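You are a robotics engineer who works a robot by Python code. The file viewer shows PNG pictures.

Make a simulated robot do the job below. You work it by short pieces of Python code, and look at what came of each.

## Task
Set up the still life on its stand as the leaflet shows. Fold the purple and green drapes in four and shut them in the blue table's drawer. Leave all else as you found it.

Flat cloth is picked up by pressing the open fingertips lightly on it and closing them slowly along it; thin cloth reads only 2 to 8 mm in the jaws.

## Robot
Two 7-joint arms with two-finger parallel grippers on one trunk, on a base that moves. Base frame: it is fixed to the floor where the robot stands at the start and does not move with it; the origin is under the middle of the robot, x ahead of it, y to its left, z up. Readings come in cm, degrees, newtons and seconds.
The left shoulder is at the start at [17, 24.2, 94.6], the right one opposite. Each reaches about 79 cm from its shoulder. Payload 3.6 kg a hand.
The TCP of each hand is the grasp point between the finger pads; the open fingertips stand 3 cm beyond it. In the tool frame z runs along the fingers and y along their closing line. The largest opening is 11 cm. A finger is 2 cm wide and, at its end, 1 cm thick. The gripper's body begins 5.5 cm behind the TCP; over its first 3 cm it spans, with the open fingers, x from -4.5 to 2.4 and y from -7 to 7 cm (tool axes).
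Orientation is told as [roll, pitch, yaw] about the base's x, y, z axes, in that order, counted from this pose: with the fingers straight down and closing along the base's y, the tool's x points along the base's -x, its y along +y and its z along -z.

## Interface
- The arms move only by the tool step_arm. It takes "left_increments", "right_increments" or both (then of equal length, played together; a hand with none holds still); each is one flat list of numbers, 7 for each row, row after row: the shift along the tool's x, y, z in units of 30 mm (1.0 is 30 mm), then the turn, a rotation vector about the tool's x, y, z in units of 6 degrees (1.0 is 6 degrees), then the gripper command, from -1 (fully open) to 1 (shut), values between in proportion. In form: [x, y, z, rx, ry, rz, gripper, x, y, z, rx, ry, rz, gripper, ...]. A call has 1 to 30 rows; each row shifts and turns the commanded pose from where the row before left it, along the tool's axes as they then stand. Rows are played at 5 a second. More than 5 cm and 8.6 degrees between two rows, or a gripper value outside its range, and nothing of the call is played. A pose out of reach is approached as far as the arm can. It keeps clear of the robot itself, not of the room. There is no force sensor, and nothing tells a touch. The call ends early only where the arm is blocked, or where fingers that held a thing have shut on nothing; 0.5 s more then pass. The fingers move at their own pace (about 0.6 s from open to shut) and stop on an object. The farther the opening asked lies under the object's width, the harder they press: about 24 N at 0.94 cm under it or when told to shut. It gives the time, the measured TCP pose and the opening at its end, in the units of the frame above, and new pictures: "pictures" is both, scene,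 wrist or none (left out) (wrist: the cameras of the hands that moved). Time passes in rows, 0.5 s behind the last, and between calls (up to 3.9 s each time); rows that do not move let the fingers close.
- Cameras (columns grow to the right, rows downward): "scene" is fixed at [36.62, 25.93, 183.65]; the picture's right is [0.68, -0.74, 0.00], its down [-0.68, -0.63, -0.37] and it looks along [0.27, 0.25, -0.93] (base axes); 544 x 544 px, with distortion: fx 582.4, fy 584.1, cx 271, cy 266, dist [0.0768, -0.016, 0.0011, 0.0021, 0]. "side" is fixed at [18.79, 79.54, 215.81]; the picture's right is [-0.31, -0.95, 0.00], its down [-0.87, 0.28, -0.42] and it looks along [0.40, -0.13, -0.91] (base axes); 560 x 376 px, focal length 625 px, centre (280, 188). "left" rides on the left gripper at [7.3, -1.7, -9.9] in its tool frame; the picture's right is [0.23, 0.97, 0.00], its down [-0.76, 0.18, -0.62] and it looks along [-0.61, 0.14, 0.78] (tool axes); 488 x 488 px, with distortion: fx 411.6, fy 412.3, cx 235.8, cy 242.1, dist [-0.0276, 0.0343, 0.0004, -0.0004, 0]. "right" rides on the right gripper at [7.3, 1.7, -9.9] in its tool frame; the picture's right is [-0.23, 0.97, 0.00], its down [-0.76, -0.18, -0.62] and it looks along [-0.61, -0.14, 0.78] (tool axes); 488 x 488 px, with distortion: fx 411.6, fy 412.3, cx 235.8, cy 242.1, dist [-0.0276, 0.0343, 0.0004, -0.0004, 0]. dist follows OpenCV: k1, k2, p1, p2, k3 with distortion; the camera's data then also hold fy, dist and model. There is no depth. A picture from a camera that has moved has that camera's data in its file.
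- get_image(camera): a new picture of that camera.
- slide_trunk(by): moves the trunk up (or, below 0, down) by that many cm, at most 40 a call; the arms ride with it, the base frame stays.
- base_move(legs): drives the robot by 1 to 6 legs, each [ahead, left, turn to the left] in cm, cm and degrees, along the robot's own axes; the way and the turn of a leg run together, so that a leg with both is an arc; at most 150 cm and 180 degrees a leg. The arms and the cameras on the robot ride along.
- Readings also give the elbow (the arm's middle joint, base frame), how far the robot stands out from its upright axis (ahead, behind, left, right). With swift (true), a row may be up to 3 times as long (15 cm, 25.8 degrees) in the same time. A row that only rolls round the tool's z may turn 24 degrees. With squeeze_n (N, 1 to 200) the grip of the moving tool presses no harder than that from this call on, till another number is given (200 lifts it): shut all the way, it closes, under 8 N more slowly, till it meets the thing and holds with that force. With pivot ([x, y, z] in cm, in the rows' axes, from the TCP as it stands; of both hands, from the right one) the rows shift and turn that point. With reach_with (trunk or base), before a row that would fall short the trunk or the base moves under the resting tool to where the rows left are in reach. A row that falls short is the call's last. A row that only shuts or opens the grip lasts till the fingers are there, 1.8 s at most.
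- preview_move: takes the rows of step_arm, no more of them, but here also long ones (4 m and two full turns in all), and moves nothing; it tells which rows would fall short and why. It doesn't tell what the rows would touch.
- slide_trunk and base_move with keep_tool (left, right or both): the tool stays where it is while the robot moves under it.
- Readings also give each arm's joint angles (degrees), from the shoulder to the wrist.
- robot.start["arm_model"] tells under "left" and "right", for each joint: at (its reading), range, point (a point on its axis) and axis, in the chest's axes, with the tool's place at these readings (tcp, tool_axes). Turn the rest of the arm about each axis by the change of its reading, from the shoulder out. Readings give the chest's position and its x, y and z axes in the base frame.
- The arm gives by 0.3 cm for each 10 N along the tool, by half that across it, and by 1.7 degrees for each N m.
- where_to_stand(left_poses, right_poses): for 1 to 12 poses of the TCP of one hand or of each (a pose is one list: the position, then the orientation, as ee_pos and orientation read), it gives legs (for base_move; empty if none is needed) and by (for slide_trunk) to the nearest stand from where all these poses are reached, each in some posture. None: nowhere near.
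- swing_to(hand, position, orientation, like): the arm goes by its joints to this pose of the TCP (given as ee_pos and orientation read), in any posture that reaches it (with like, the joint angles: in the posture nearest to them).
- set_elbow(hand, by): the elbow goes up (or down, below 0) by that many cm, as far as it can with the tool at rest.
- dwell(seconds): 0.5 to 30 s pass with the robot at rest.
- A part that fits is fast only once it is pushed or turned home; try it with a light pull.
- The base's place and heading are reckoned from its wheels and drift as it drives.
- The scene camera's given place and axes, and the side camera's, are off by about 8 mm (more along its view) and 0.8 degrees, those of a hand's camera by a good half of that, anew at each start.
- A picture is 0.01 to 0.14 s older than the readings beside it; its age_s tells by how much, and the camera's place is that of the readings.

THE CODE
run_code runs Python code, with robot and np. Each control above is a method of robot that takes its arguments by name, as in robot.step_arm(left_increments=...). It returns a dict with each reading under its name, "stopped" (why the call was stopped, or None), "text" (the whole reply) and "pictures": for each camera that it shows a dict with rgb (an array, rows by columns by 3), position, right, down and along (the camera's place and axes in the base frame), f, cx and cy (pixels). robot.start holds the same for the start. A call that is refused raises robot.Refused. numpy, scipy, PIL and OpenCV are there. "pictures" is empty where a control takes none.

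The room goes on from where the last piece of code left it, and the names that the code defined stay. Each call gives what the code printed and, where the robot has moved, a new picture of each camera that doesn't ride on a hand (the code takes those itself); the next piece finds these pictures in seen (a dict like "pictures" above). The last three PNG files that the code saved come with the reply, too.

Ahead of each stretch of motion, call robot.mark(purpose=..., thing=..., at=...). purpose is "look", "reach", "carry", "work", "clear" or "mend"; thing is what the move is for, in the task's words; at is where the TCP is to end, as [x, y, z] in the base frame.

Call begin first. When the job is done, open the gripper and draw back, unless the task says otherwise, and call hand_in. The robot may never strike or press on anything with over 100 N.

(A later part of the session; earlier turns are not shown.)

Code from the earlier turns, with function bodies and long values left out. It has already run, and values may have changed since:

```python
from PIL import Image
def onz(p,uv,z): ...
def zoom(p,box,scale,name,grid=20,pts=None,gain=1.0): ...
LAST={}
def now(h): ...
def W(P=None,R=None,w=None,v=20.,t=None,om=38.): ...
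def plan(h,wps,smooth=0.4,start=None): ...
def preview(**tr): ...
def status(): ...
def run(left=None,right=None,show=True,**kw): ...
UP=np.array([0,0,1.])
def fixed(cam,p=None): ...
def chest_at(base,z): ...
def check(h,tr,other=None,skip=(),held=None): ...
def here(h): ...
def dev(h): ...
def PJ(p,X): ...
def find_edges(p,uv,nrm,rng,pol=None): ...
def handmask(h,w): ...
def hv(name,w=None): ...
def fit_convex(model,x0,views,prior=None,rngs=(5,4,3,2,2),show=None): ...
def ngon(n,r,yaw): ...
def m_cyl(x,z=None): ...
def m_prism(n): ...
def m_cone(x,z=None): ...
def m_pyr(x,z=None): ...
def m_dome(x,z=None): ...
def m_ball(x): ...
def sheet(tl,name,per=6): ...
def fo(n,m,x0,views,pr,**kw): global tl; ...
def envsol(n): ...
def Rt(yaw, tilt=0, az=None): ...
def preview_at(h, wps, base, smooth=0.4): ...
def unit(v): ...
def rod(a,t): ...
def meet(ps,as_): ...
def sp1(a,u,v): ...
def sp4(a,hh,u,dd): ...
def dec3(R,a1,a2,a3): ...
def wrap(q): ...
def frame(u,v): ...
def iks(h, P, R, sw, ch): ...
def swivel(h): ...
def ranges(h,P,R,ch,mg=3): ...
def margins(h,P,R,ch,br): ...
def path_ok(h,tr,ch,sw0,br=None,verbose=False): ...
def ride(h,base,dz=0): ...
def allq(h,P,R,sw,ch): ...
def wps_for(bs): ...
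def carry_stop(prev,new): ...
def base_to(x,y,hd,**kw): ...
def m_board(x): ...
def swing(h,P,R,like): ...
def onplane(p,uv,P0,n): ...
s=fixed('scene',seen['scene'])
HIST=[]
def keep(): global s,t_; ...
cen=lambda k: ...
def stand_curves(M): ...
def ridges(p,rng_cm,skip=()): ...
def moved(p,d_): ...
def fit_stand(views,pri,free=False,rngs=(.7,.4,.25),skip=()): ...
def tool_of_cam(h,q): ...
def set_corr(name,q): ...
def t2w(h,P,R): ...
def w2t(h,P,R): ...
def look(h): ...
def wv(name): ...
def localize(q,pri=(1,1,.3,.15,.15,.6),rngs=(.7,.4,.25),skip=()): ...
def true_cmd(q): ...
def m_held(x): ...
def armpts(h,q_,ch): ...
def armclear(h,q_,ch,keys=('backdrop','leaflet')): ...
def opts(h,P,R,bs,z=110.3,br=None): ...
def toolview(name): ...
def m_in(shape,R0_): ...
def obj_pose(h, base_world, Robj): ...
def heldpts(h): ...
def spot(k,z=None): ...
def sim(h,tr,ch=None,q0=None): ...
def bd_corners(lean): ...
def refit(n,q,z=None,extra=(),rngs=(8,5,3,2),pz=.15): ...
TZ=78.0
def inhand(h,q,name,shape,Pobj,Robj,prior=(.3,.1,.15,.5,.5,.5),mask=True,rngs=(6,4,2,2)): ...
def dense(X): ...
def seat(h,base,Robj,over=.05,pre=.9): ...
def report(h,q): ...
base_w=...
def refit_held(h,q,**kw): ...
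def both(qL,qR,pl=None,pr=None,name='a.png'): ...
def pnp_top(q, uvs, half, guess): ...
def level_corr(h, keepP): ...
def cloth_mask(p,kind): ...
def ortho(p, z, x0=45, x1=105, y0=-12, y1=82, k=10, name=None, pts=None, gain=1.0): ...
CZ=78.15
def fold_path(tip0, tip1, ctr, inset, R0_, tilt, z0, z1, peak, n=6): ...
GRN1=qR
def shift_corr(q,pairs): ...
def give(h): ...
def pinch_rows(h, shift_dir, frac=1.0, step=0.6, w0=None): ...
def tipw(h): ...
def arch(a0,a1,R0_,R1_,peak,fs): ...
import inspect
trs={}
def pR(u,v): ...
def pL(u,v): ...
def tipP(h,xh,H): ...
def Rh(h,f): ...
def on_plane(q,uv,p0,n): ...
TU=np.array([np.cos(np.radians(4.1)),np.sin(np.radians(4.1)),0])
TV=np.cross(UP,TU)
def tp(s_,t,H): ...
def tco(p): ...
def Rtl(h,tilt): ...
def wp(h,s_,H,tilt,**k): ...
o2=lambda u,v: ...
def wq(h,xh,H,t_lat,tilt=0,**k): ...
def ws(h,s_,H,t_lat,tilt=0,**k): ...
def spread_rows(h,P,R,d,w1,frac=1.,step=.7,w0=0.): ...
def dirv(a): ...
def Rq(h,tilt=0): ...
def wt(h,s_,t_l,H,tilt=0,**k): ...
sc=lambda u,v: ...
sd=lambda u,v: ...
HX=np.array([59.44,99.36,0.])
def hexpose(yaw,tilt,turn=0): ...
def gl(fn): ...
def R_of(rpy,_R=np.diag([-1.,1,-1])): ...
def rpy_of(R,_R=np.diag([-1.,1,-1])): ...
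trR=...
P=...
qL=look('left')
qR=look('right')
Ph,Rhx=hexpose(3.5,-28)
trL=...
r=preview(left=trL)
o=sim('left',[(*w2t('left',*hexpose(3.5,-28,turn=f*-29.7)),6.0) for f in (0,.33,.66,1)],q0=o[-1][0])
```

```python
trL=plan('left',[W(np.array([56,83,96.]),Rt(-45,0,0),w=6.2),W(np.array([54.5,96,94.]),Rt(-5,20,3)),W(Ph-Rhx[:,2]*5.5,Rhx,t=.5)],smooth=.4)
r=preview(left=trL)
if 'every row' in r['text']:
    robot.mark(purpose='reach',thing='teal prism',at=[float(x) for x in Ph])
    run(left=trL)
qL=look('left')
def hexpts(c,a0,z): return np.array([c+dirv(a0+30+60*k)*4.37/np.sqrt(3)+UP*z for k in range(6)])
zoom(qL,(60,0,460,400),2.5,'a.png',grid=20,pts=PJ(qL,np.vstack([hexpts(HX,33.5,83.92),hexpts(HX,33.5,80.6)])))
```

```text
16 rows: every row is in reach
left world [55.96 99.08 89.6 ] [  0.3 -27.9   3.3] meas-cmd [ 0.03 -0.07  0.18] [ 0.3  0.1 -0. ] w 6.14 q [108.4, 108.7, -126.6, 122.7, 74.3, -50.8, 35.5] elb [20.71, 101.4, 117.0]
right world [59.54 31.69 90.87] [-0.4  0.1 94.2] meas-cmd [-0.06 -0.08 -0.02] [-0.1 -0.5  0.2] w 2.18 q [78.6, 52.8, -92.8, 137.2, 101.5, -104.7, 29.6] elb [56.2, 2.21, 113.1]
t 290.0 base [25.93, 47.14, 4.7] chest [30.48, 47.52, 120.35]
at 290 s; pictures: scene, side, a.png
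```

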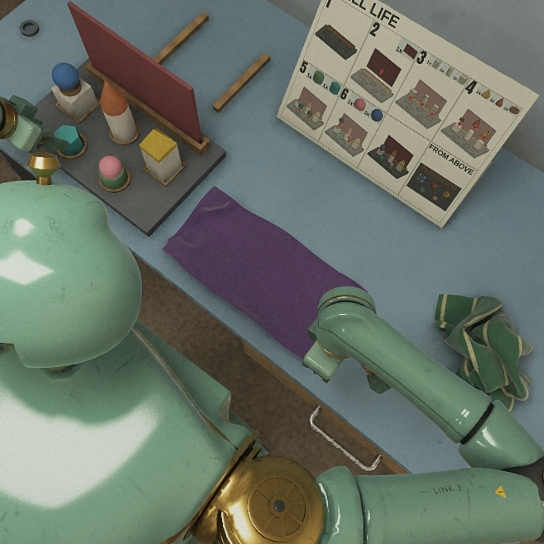

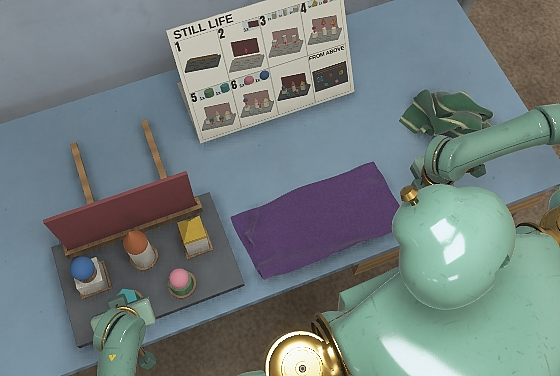

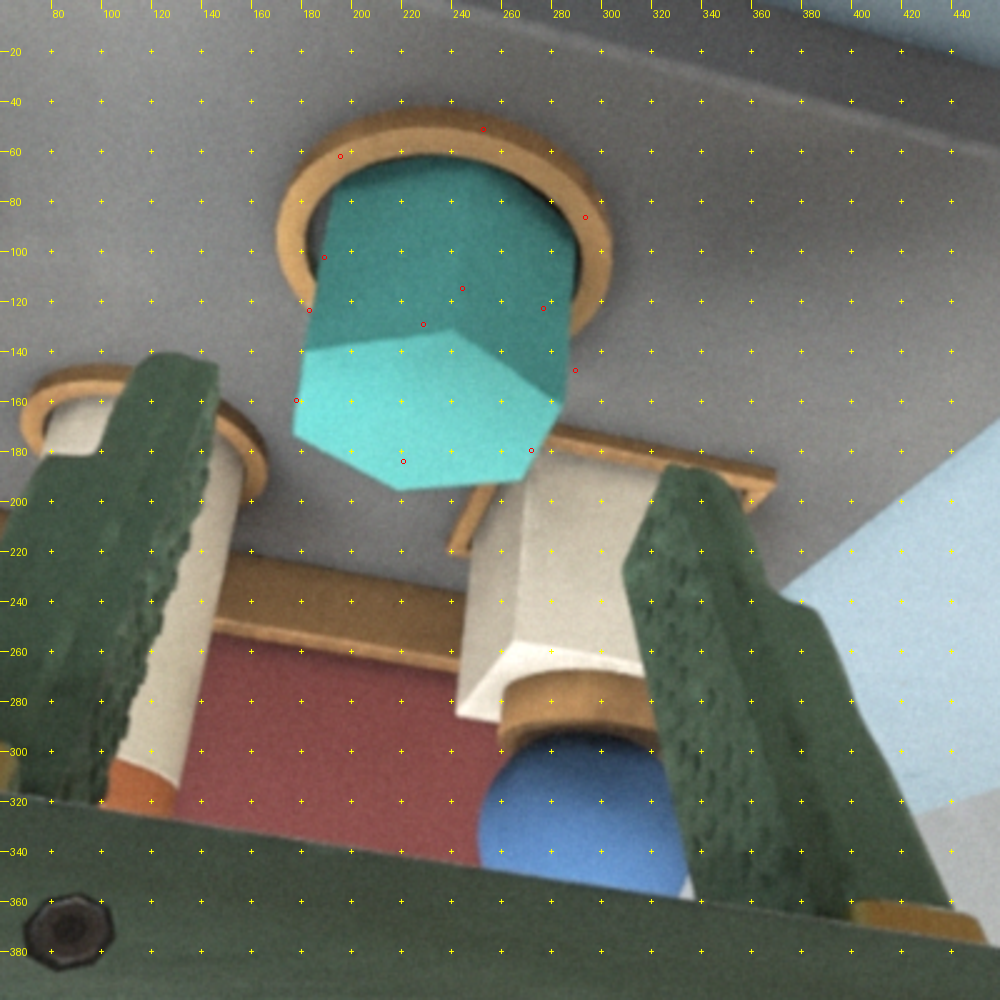

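```python
from scipy.optimize import least_squares
uv=np.array([(453,330),(564,402),(522,480),(399,490),(293,433),(305,351)])/2.5-.5+[60,0]
def res(p): return (PJ(qL,hexpts(np.array([p[0],p[1],0]),p[3],p[2]))[order]-uv).ravel()
best=None
for sh in range(6):
  for sg in (1,-1):
    order=[(sh+sg*k)%6 for k in range(6)]; f_=least_squares(res,[59.4,99.4,83.9,33.5])
    if abs(f_.x[3]-33.5)<30 and (best is None or f_.cost<best.cost): best=f_
print(best.x.round(2),np.abs(best.fun).max())
```

```text
[60.11 99.44 84.15 34.06] 1.2026481429354021
at 290 s; pictures: none, as the robot has not moved
```

```python
HX=np.array([60.11,99.44,.25]); y0=4.06; turn=-30.2
Ph,Rhx=hexpose(y0,-28)
trL=plan('left',[W(Ph,Rhx,w=5.6,t=.7)],smooth=.3)+[(*w2t('left',Ph,Rhx),w) for w in (4.7,3.8,3.8)]
robot.mark(purpose='reach',thing='teal prism',at=[float(x) for x in Ph])
run(left=trL)
if 4.0<LAST['left_width']<4.6:
    wps=[W(*hexpose(y0,-28,turn*f),t=.28) for f in (.25,.5,.75,1)]
    trL=plan('left',wps,smooth=.3); Pe,Re=hexpose(y0,-28,turn)
    robot.mark(purpose='work',thing='teal prism',at=[float(x) for x in Pe])
    run(left=trL)
    trL=plan('left',[W(w=5.7,t=.5),W(Pe-Re[:,2]*6.5,Re,t=.6)],smooth=.2)
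    robot.mark(purpose='clear',thing='teal prism',at=[float(x) for x in Pe-Re[:,2]*6.5])
    run(left=trL)
qL=look('left')
zoom(qL,(60,0,460,400),2.5,'a.png',grid=20,pts=PJ(qL,hexpts(HX*[1,1,0],3.8,84.15)))
```

```text
left world [59.27 99.34 85.04] [  0.  -27.8   3.9] meas-cmd [ 0.09 -0.03  0.23] [-0.   0.2 -0.1] w 4.37 q [93.8, 94.9, -123.4, 113.5, 63.5, -36.5, 45.5] elb [27.58, 102.89, 118.5]
right world [59.54 31.69 90.86] [-0.3  0.1 94.2] meas-cmd [-0.06 -0.08 -0.03] [-0.1 -0.4  0.2] w 2.18 q [78.7, 52.8, -92.8, 137.3, 101.6, -104.7, 29.7] elb [56.2, 2.2, 112.99]
t 292.3 base [25.93, 47.14, 4.7] chest [30.51, 47.51, 120.29]
left world [59.26 99.86 85.02] [ -0.2 -28.1 -26.2] meas-cmd [-0.    0.01  0.21] [-0.2 -0.  -0.1] w 4.37 q [91.1, 94.0, -119.5, 102.9, 109.9, -34.6, -26.6] elb [28.09, 103.0, 118.6]
right world [59.54 31.68 90.86] [-0.3  0.1 94.2] meas-cmd [-0.06 -0.09 -0.03] [-0.1 -0.4  0.2] w 2.18 q [78.7, 52.8, -92.8, 137.3, 101.6, -104.7, 29.7] elb [56.2, 2.2, 112.99]
t 294.2 base [25.93, 47.14, 4.7] chest [30.5, 47.5, 120.29]
left world [ 56.58 101.18  90.74] [ -0.1 -28.  -26.3] meas-cmd [ 0.05 -0.02  0.19] [-0.1  0.  -0.2] w 5.81 q [92.7, 104.5, -110.2, 109.2, 113.3, -48.7, -24.2] elb [22.69, 102.1, 119.49]
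right world [59.55 31.69 90.85] [-0.3  0.1 94.2] meas-cmd [-0.05 -0.08 -0.04] [-0.1 -0.4  0.2] w 2.18 q [78.7, 52.8, -92.8, 137.3, 101.6, -104.7, 29.7] elb [56.2, 2.2, 112.99]
t 296.4 base [25.93, 47.14, 4.7] chest [30.52, 47.52, 120.29]
at 296 s; pictures: scene, side, a.png
```

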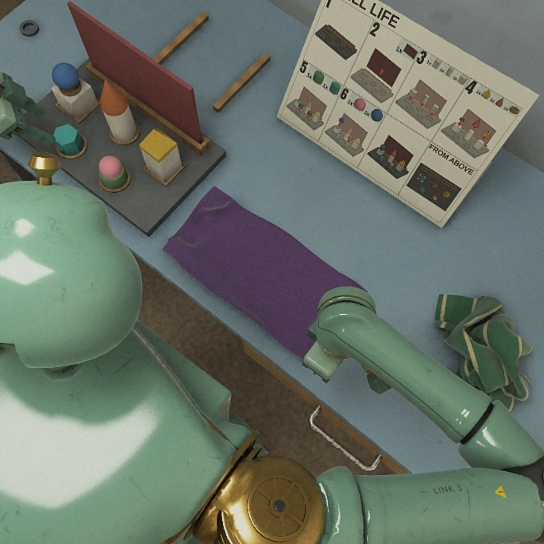

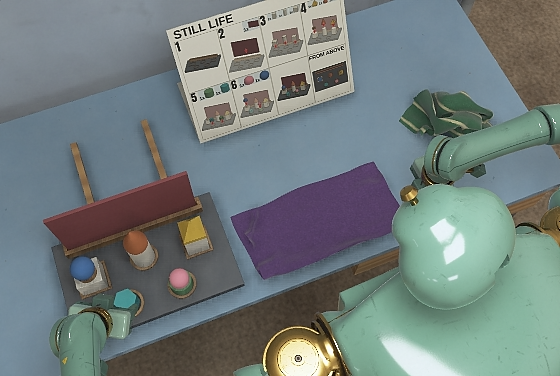

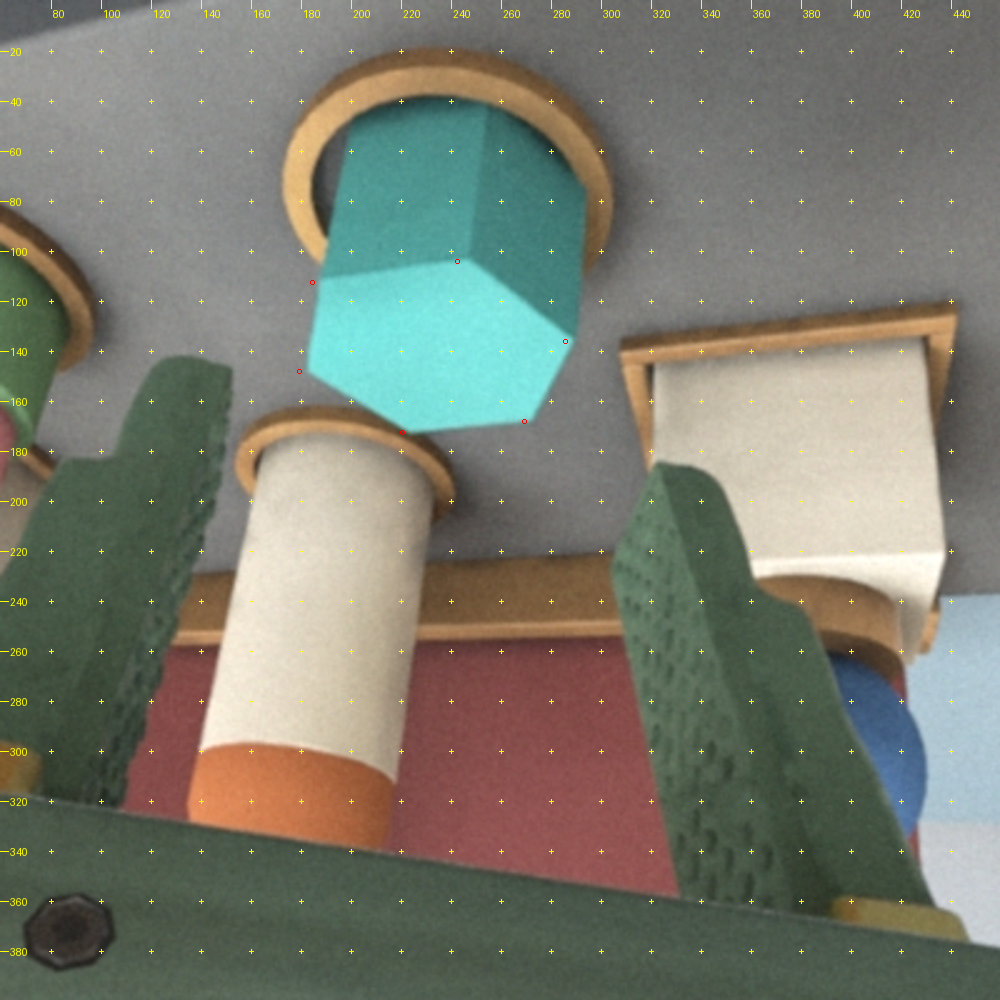

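```python
def avg(cam,n=8):
    ims=[fixed(cam) for _ in range(n)]; a_=dict(ims[0]); a_['rgb']=np.mean([i['rgb'] for i in ims],0).round().astype(np.uint8); return a_
sa=avg('scene');ta=avg('side')
zoom(sa,(425,280,544,425),8,'a.png',grid=0,gain=2.0);zoom(ta,(390,80,505,165),10,'b.png',grid=0,gain=1.7)
g1=GRN1 if isinstance(GRN1,dict) else wv(GRN1)
print(g1['position'],g1['along'])
zoom(g1,(0,0,488,488),2,'c.png',grid=0,gain=1.4)
```

```text
[ 62.51  13.52 119.67] [ 0.63 -0.08 -0.77]
at 296 s; pictures: a.png, b.png, c.png
```

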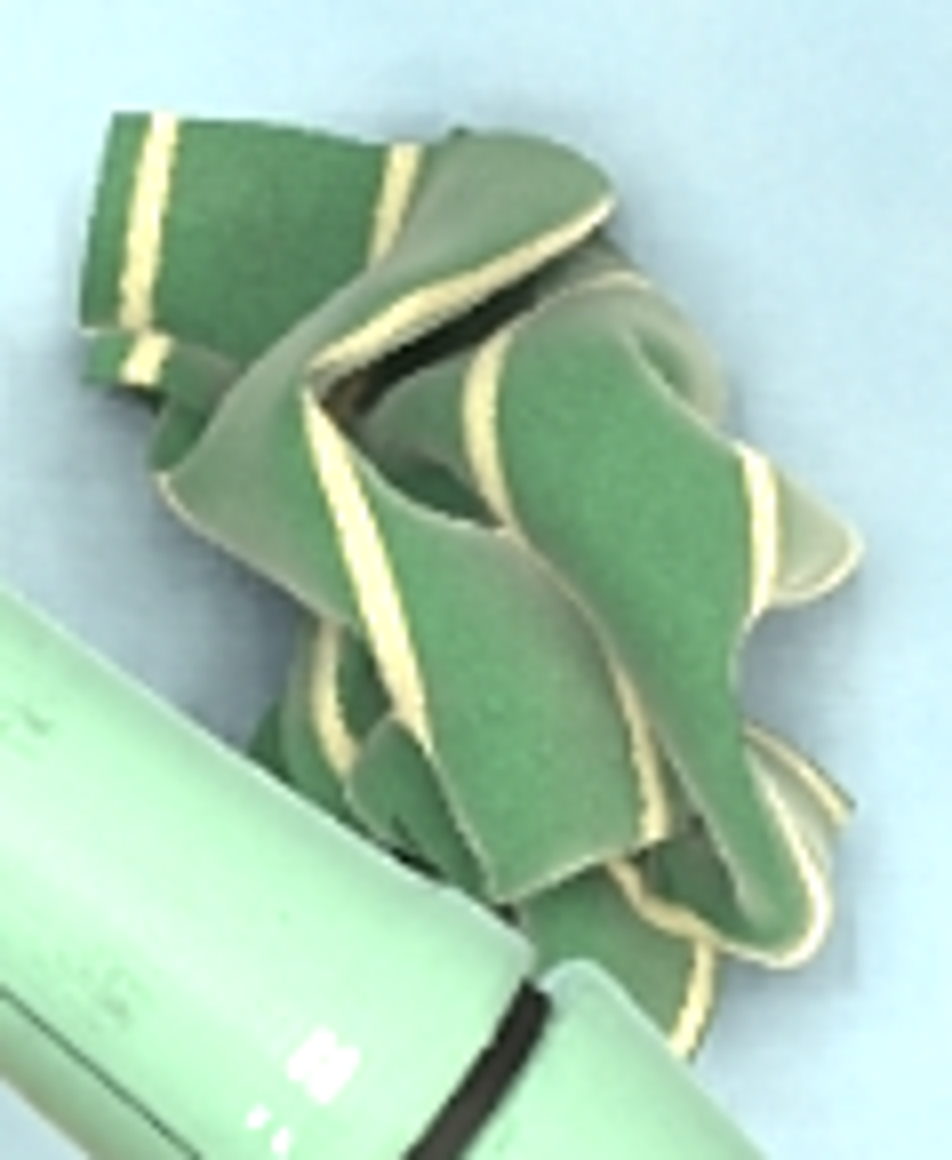

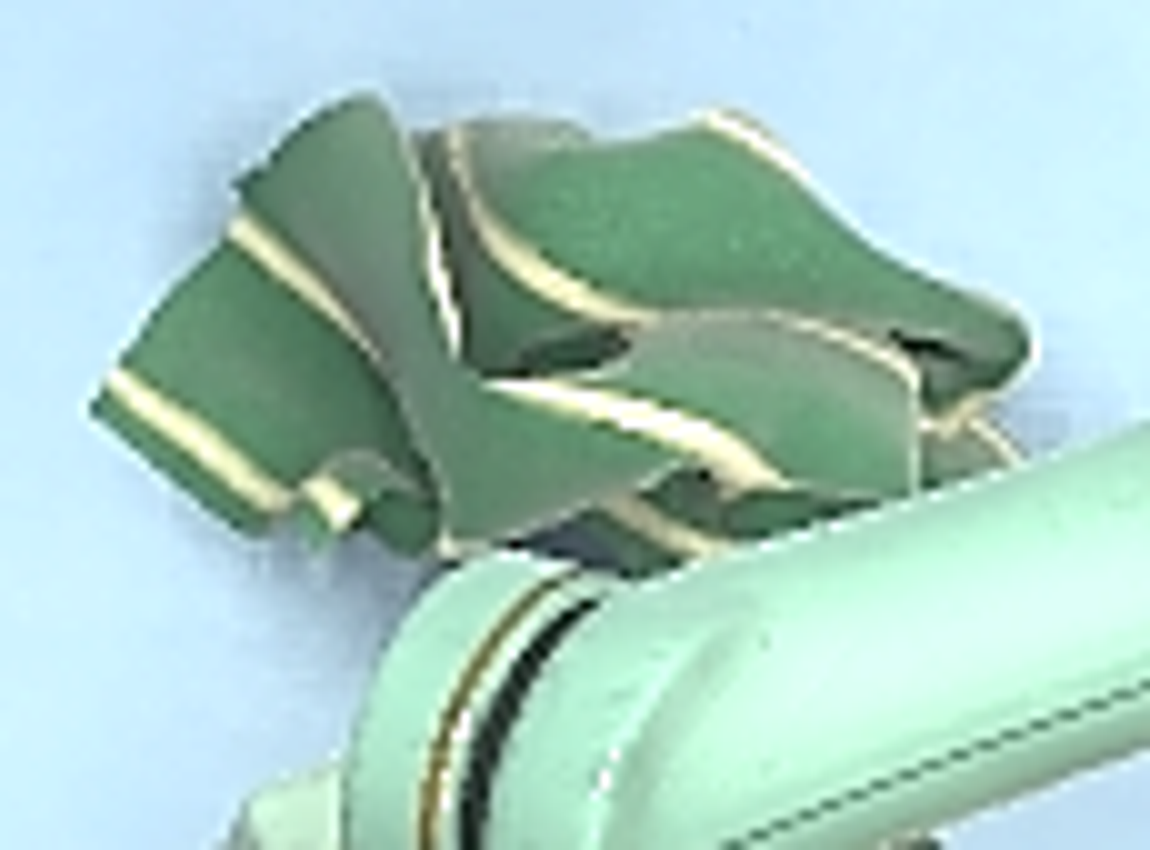

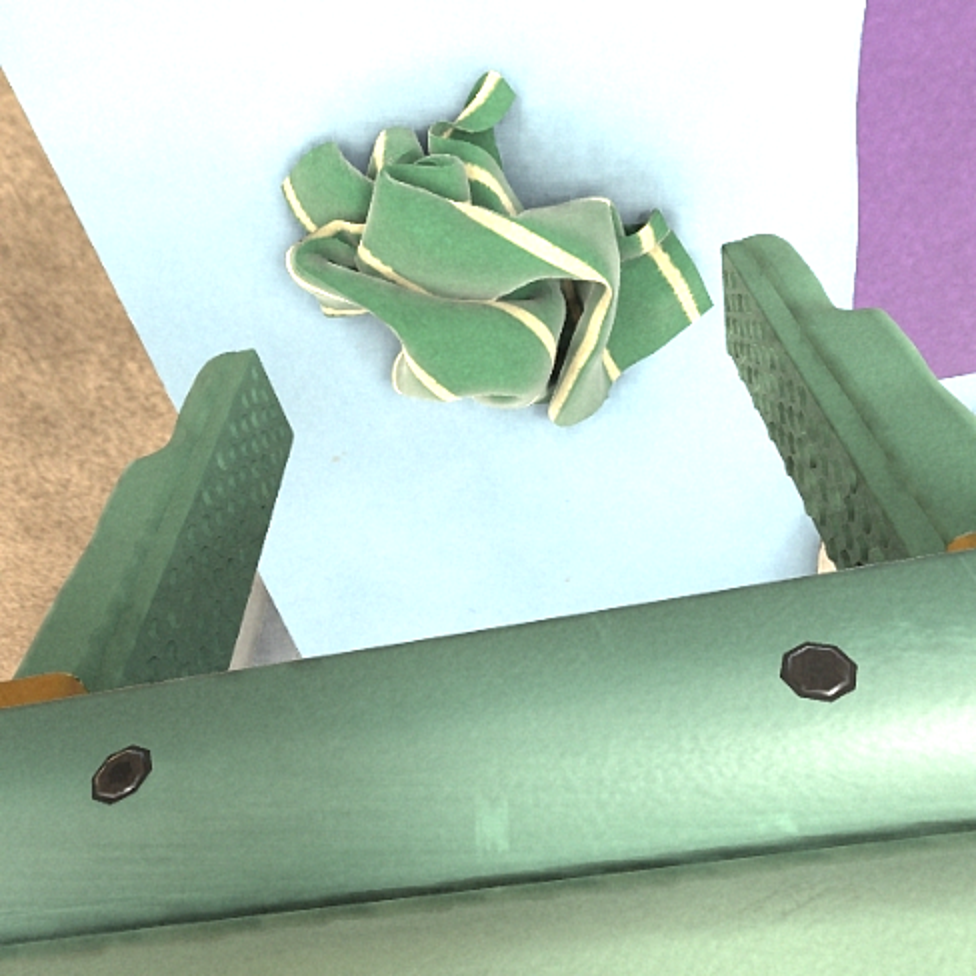

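```python
zoom(g1,(130,25,370,225),5.5,'a.png',grid=20,gain=1.35)
# an earlier pair of fixed pictures in which no arm covers the heap
for i,(c_,a_,b_) in enumerate(HIST[-16:]): print(len(HIST)-16+i,round(c_,1),end='; ')
sel=[h_ for h_ in HIST if 283<h_[0]<285 or 260.5<h_[0]<262 or 236<h_[0]<241]
sa2=dict(sel[0][1]); sa2['rgb']=np.mean([h_[1]['rgb'] for h_ in sel],0).astype(np.uint8)
ta2=dict(sel[0][2]); ta2['rgb']=np.mean([h_[2]['rgb'] for h_ in sel if not 260<h_[0]<262],0).astype(np.uint8)
zoom(sa2,(425,280,544,425),8,'b.png',grid=20,gain=2.0);zoom(ta2,(390,80,505,165),10,'c.png',grid=20,gain=1.7)
```

```text
9 234.0; 10 236.4; 11 240.4; 12 242.9; 13 245.6; 14 249.2; 15 249.2; 16 253.9; 17 256.8; 18 258.7; 19 261.1; 20 264.1; 21 266.2; 22 278.1; 23 283.7; 24 286.6;
at 296 s; pictures: a.png, b.png, c.png
```

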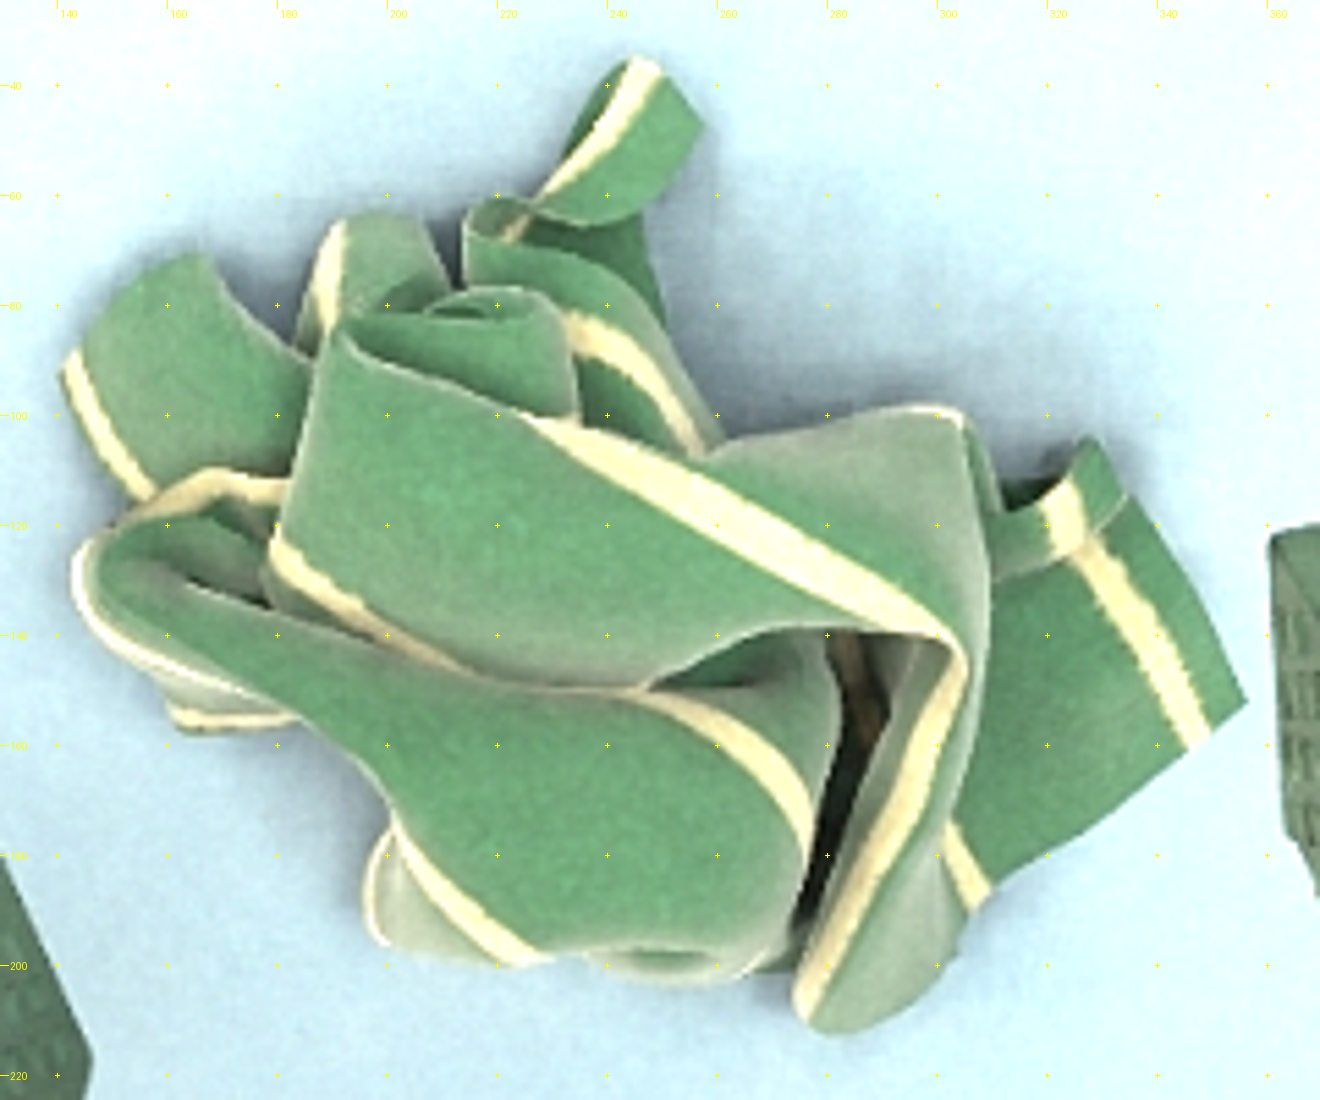

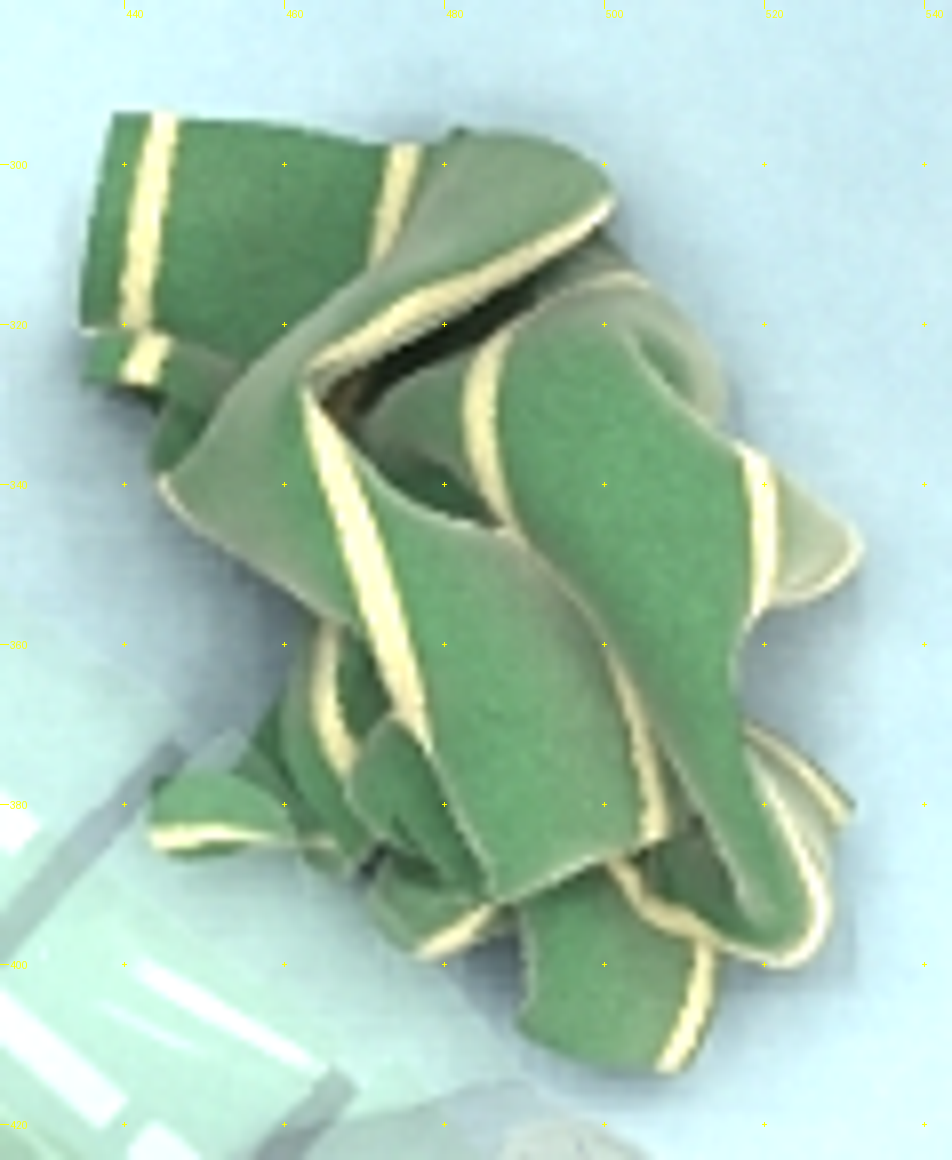

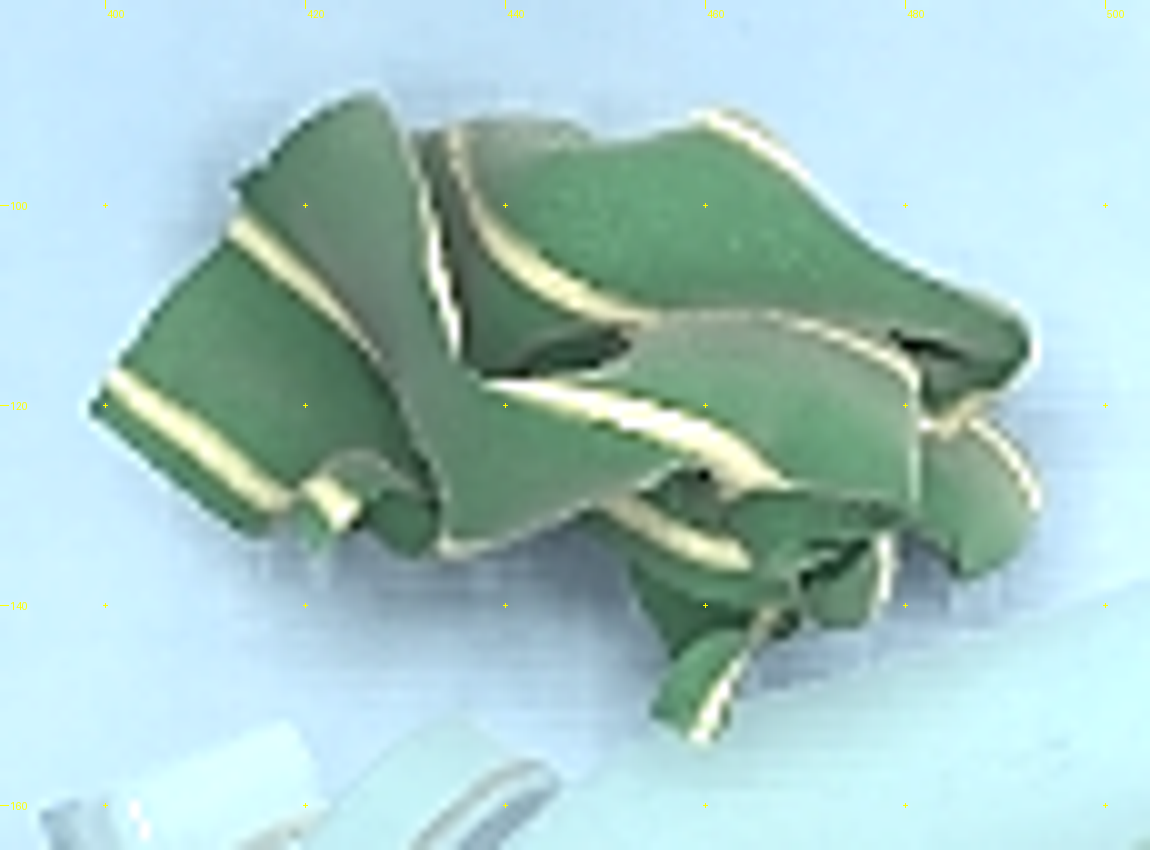

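```python
P,R=now('left')
trL=plan('left',[W(np.array([55.5,97,96.]),Rt(-32,14,-26),v=18),W(np.array([58,82,100.]),Rt(-50,0,0)),W(np.array([72,66,98.]),Rt(-60,0,0),w=3.4)],smooth=.5)
r=preview(left=trL); check('left',trL); o=sim('left',trL)
if 'every row' in r['text']:
    robot.mark(purpose='reach',thing='green drape',at=[85.,24.,81.])
    run(left=trL,show=False)
    r=base_w(29,13,4.2); print(r['stopped'] if r else r); status()
keep(); qL=look('left');qR=look('right');both(qL,qR)
```

```text
14 rows: every row is in reach
left 14 rows; least clearance: [(4.3, 'hex', 0), (4.9, 'ball', 0), (5.5, 'pyr', 8), (5.6, 'cube', 0), (5.8, 'ring', 0), (7.4, 'backdrop', 10)]
left min-norm sim: end [  92.   35.  -89.  103.  120. -108.   37.] elbow [ 56.28  89.33 117.59] arm clearance [23. 23. 23. 23. 23. 23. 23. 21. 20. 19. 18. 18. 18. 17.] err 0.01
None
left world [75.21 29.91 98.11] [  0.    0.  -61.2] meas-cmd [0. 0. 0.] [0. 0. 0.] w 3.4 q [94.9, 34.9, -91.9, 103.4, 120.2, -105.4, 36.2] elb [59.41, 53.61, 118.59]
right world [61.92 -4.15 90.8 ] [-0.  -0.2 93. ] meas-cmd [0. 0. 0.] [0. 0. 0.] w 2.18 q [78.6, 53.0, -92.6, 137.1, 102.0, -104.4, 29.1] elb [57.3, -33.59, 112.99]
t 302.5 base [27.99, 12.21, 3.4] chest [32.69, 12.23, 120.24]
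at 302 s; pictures: scene, side, a.png
```

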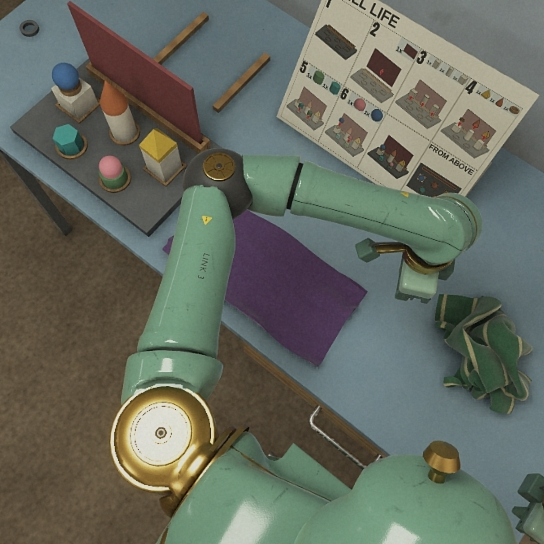

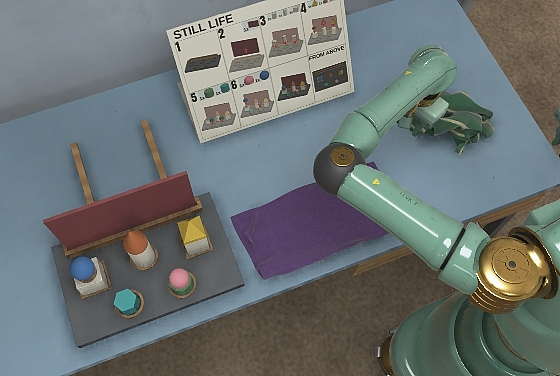

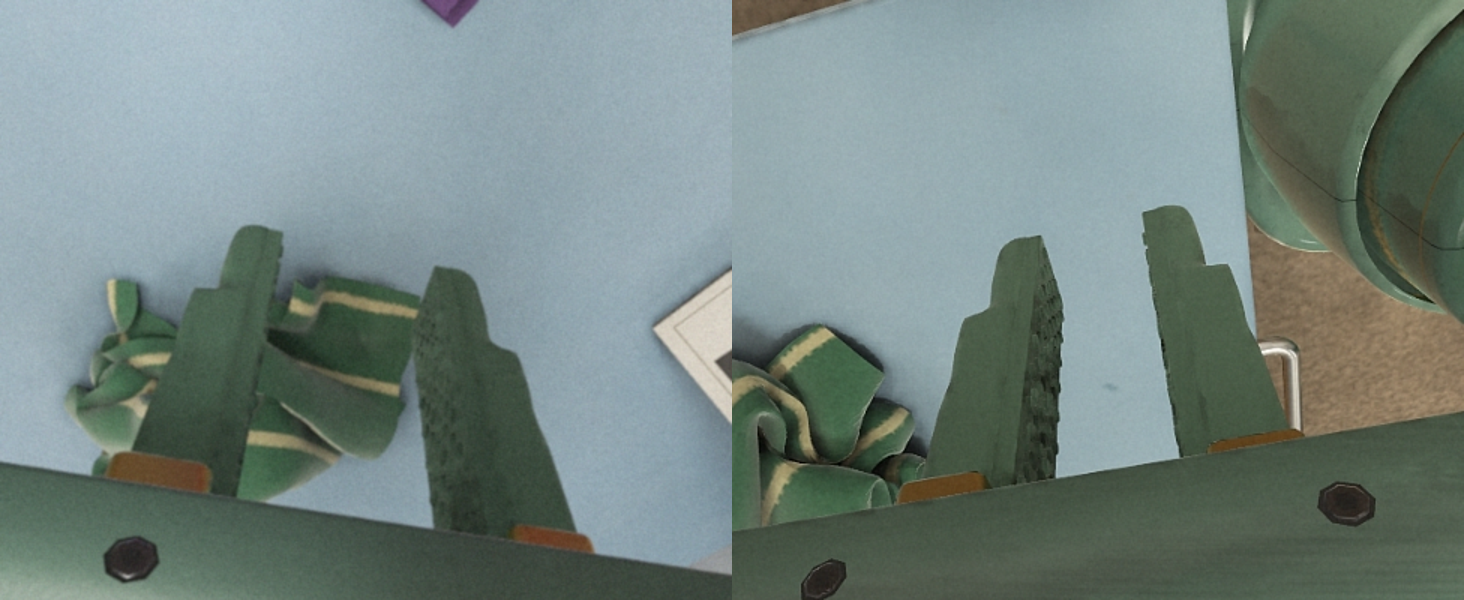

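```python
print('A  hand',onz(qL,pL(421,296),CZ).round(2),'scene',onz(s,(438.6,293.5),CZ).round(2),'side',onz(ta2,(398.3,120),CZ).round(2))
print('leaflet corner hand',onz(qL,pL(653,328),TZ).round(2),'scene',onz(s,(443,227),TZ).round(2))
print('purple corner hand',onz(qL,pL(454,27),CZ).round(2),'scene',onz(s,(367,292),CZ).round(2))
print('e1',onz(qL,pL(330,276),CZ).round(2),'e2',onz(qL,pL(403,395),CZ).round(2))
zoom(qL,(160,150,340,330),6,'a.png',grid=20,gain=1.6)
```

```text
A  hand [85.56 24.38 78.15] scene [85.58 24.6  78.15] side [85.71 24.67 78.15]
leaflet corner hand [97.28 32.03 78.  ] scene [97.54 32.27 78.  ]
purple corner hand [76.82 34.68 78.15] scene [76.59 34.79 78.15]
e1 [80.96 21.9  78.15] e2 [90.08 18.49 78.15]
at 302 s; pictures: a.png
```

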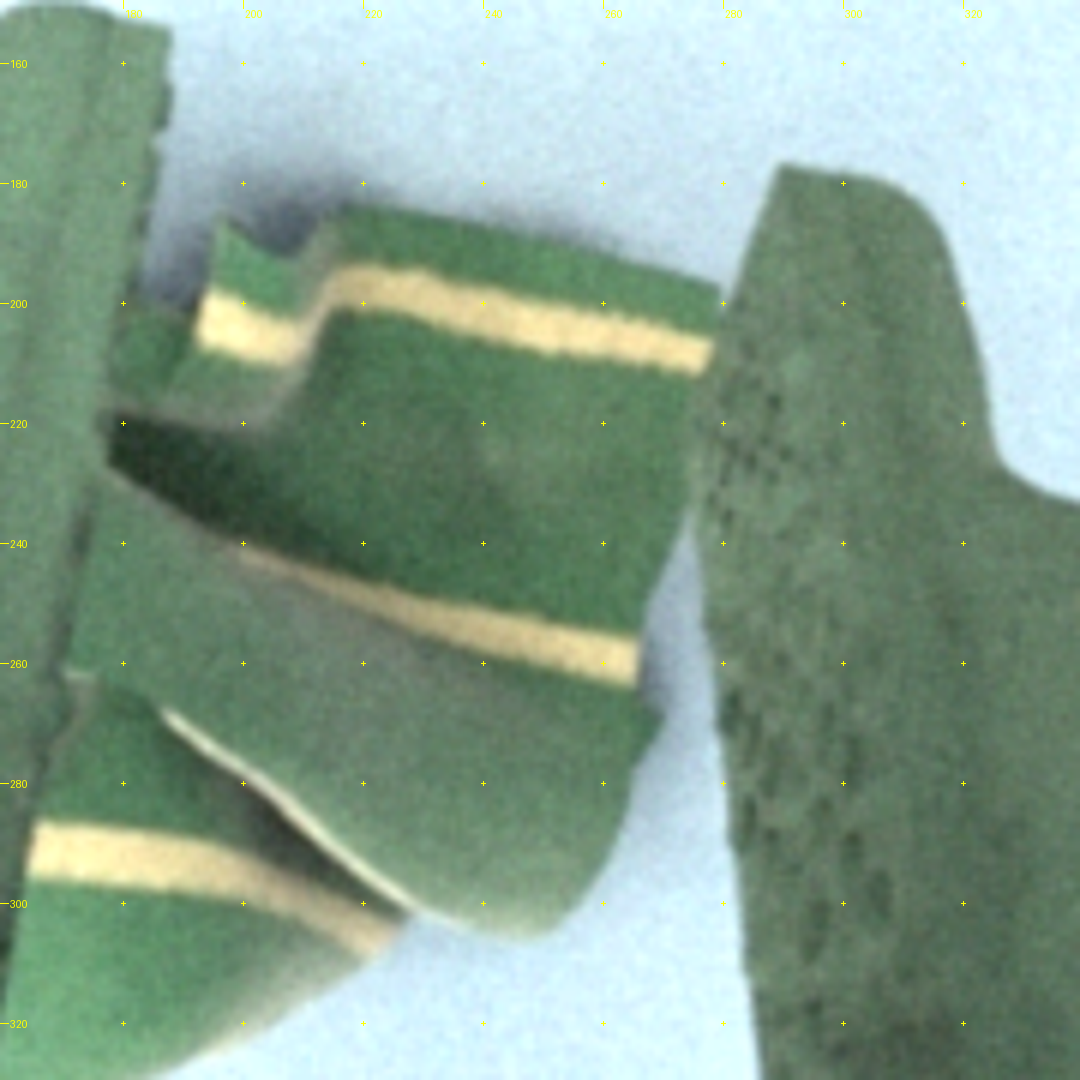

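```python
GA=np.array([85.6,24.45,0]); dA=dirv(29.5); nA=dirv(-60.5)
Pa=GA-dA*1.35+nA*1.25+UP*81.05; Ra=R_of([0,0,-60.5])
trL=plan('left',[W(Pa+UP*6,Ra,w=3.3),W(Pa+UP*.9,Ra,t=.45),W(Pa,Ra,t=.35)],smooth=.3)
r=preview(left=trL); check('left',trL); o=sim('left',trL)
if 'every row' in r['text']:
    robot.mark(purpose='reach',thing='green drape',at=[float(x) for x in Pa])
    run(left=trL)
g,qL=give('left');print(g); zoom(qL,(60,60,420,380),3,'a.png',grid=0,gain=1.5)
```

```text
10 rows: every row is in reach
left 10 rows; least clearance: [(0.0, 'table', 9), (11.1, 'leaflet', 9), (43.3, 'backdrop', 0), (46.1, 'pyr', 0), (46.2, 'stand', 8)]
left min-norm sim: end [ 76.   6. -90.  51. 100. -89.   9.] elbow [ 62.11  38.47 108.28] arm clearance [31. 30. 27. 25. 23. 22. 21. 20. 20. 20.] err 0.01
left world [85.1  22.69 81.14] [ -0.1   0.  -60.6] meas-cmd [ 0.06 -0.01  0.09] [-0.   0.1 -0.1] w 3.4 q [75.6, 5.7, -89.7, 51.3, 100.0, -89.3, 8.7] elb [62.09, 38.5, 108.29]
right world [61.91 -4.1  90.82] [-0.  -0.2 93. ] meas-cmd [-0.01  0.05  0.02] [0. 0. 0.] w 2.18 q [78.6, 53.0, -92.6, 137.1, 102.0, -104.4, 29.1] elb [57.41, -33.59, 113.0]
t 304.7 base [27.99, 12.21, 3.4] chest [32.68, 12.29, 120.25]
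[0.1  0.06 0.02]
at 305 s; pictures: scene, side, a.png
```

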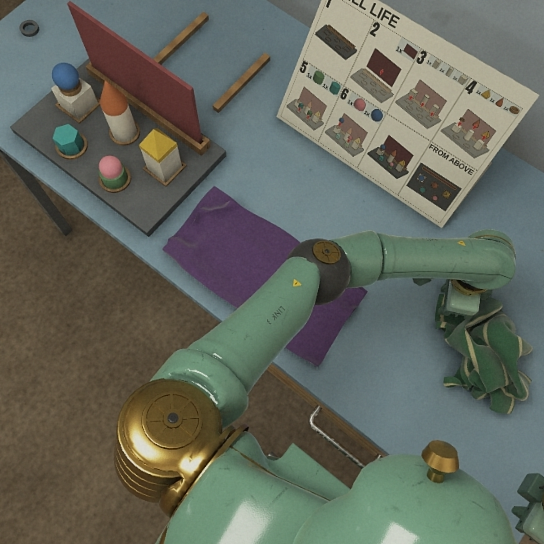

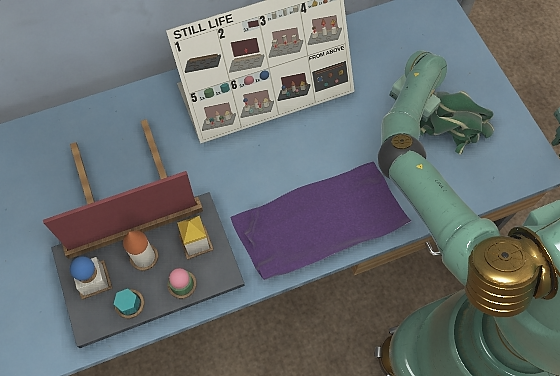

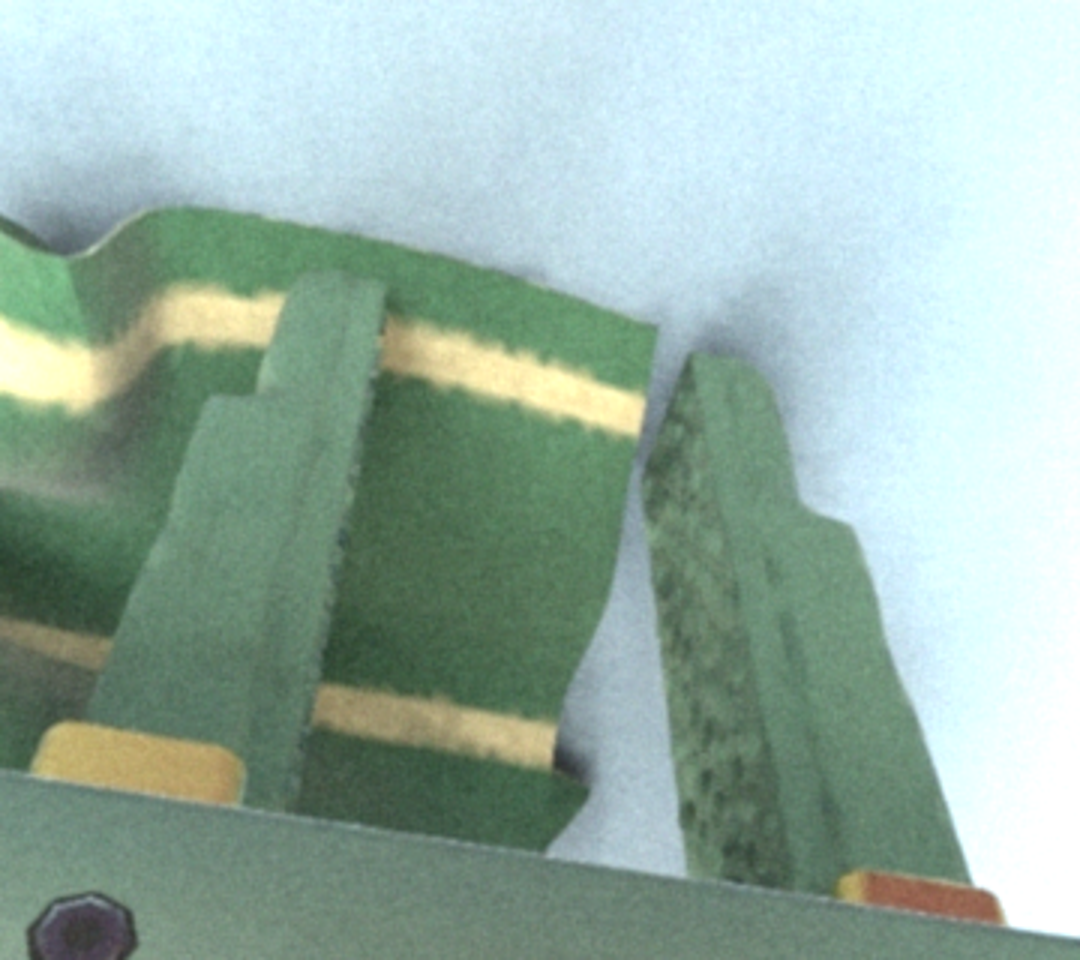

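```python
Pa=Pa-UP*.3
run(left=[(*w2t('left',Pa,Ra),3.3)],show=False)
g,qL=give('left');print(g)
if g[2]<.1:
    Pa=Pa-UP*.2; run(left=[(*w2t('left',Pa,Ra),3.3)],show=False); g,qL=give('left');print(g)
if g[2]>.1:
    run(left=[(*w2t('left',Pa,Ra),w) for w in (2.8,2.3,1.8,1.3)]+[(*w2t('left',Pa+UP*.05,Ra),.7),(*w2t('left',Pa+UP*.1,Ra),0),(*w2t('left',Pa+UP*.2,Ra),0)])
g,qL=give('left');print(g); zoom(qL,(60,60,420,380),3,'a.png',grid=0,gain=1.5)
```

```text
[0.09 0.08 0.3 ]
left world [85.   22.66 81.11] [  0.2  -0.2 -60.5] meas-cmd [-0.04 -0.04  0.16] [-0.1 -0.3  0. ] w 0.22 q [75.5, 6.1, -89.7, 52.2, 99.5, -89.1, 9.5] elb [62.12, 38.69, 108.19]
right world [61.9  -4.11 90.82] [-0.  -0.2 93. ] meas-cmd [-0.02  0.04  0.02] [0. 0. 0.] w 2.18 q [78.7, 53.0, -92.6, 137.1, 102.0, -104.4, 29.1] elb [57.41, -33.59, 113.0]
t 308.8 base [28.0, 12.21, 3.4] chest [32.68, 12.28, 120.24]
[0.02 0.03 0.11]
at 309 s; pictures: scene, side, a.png
```

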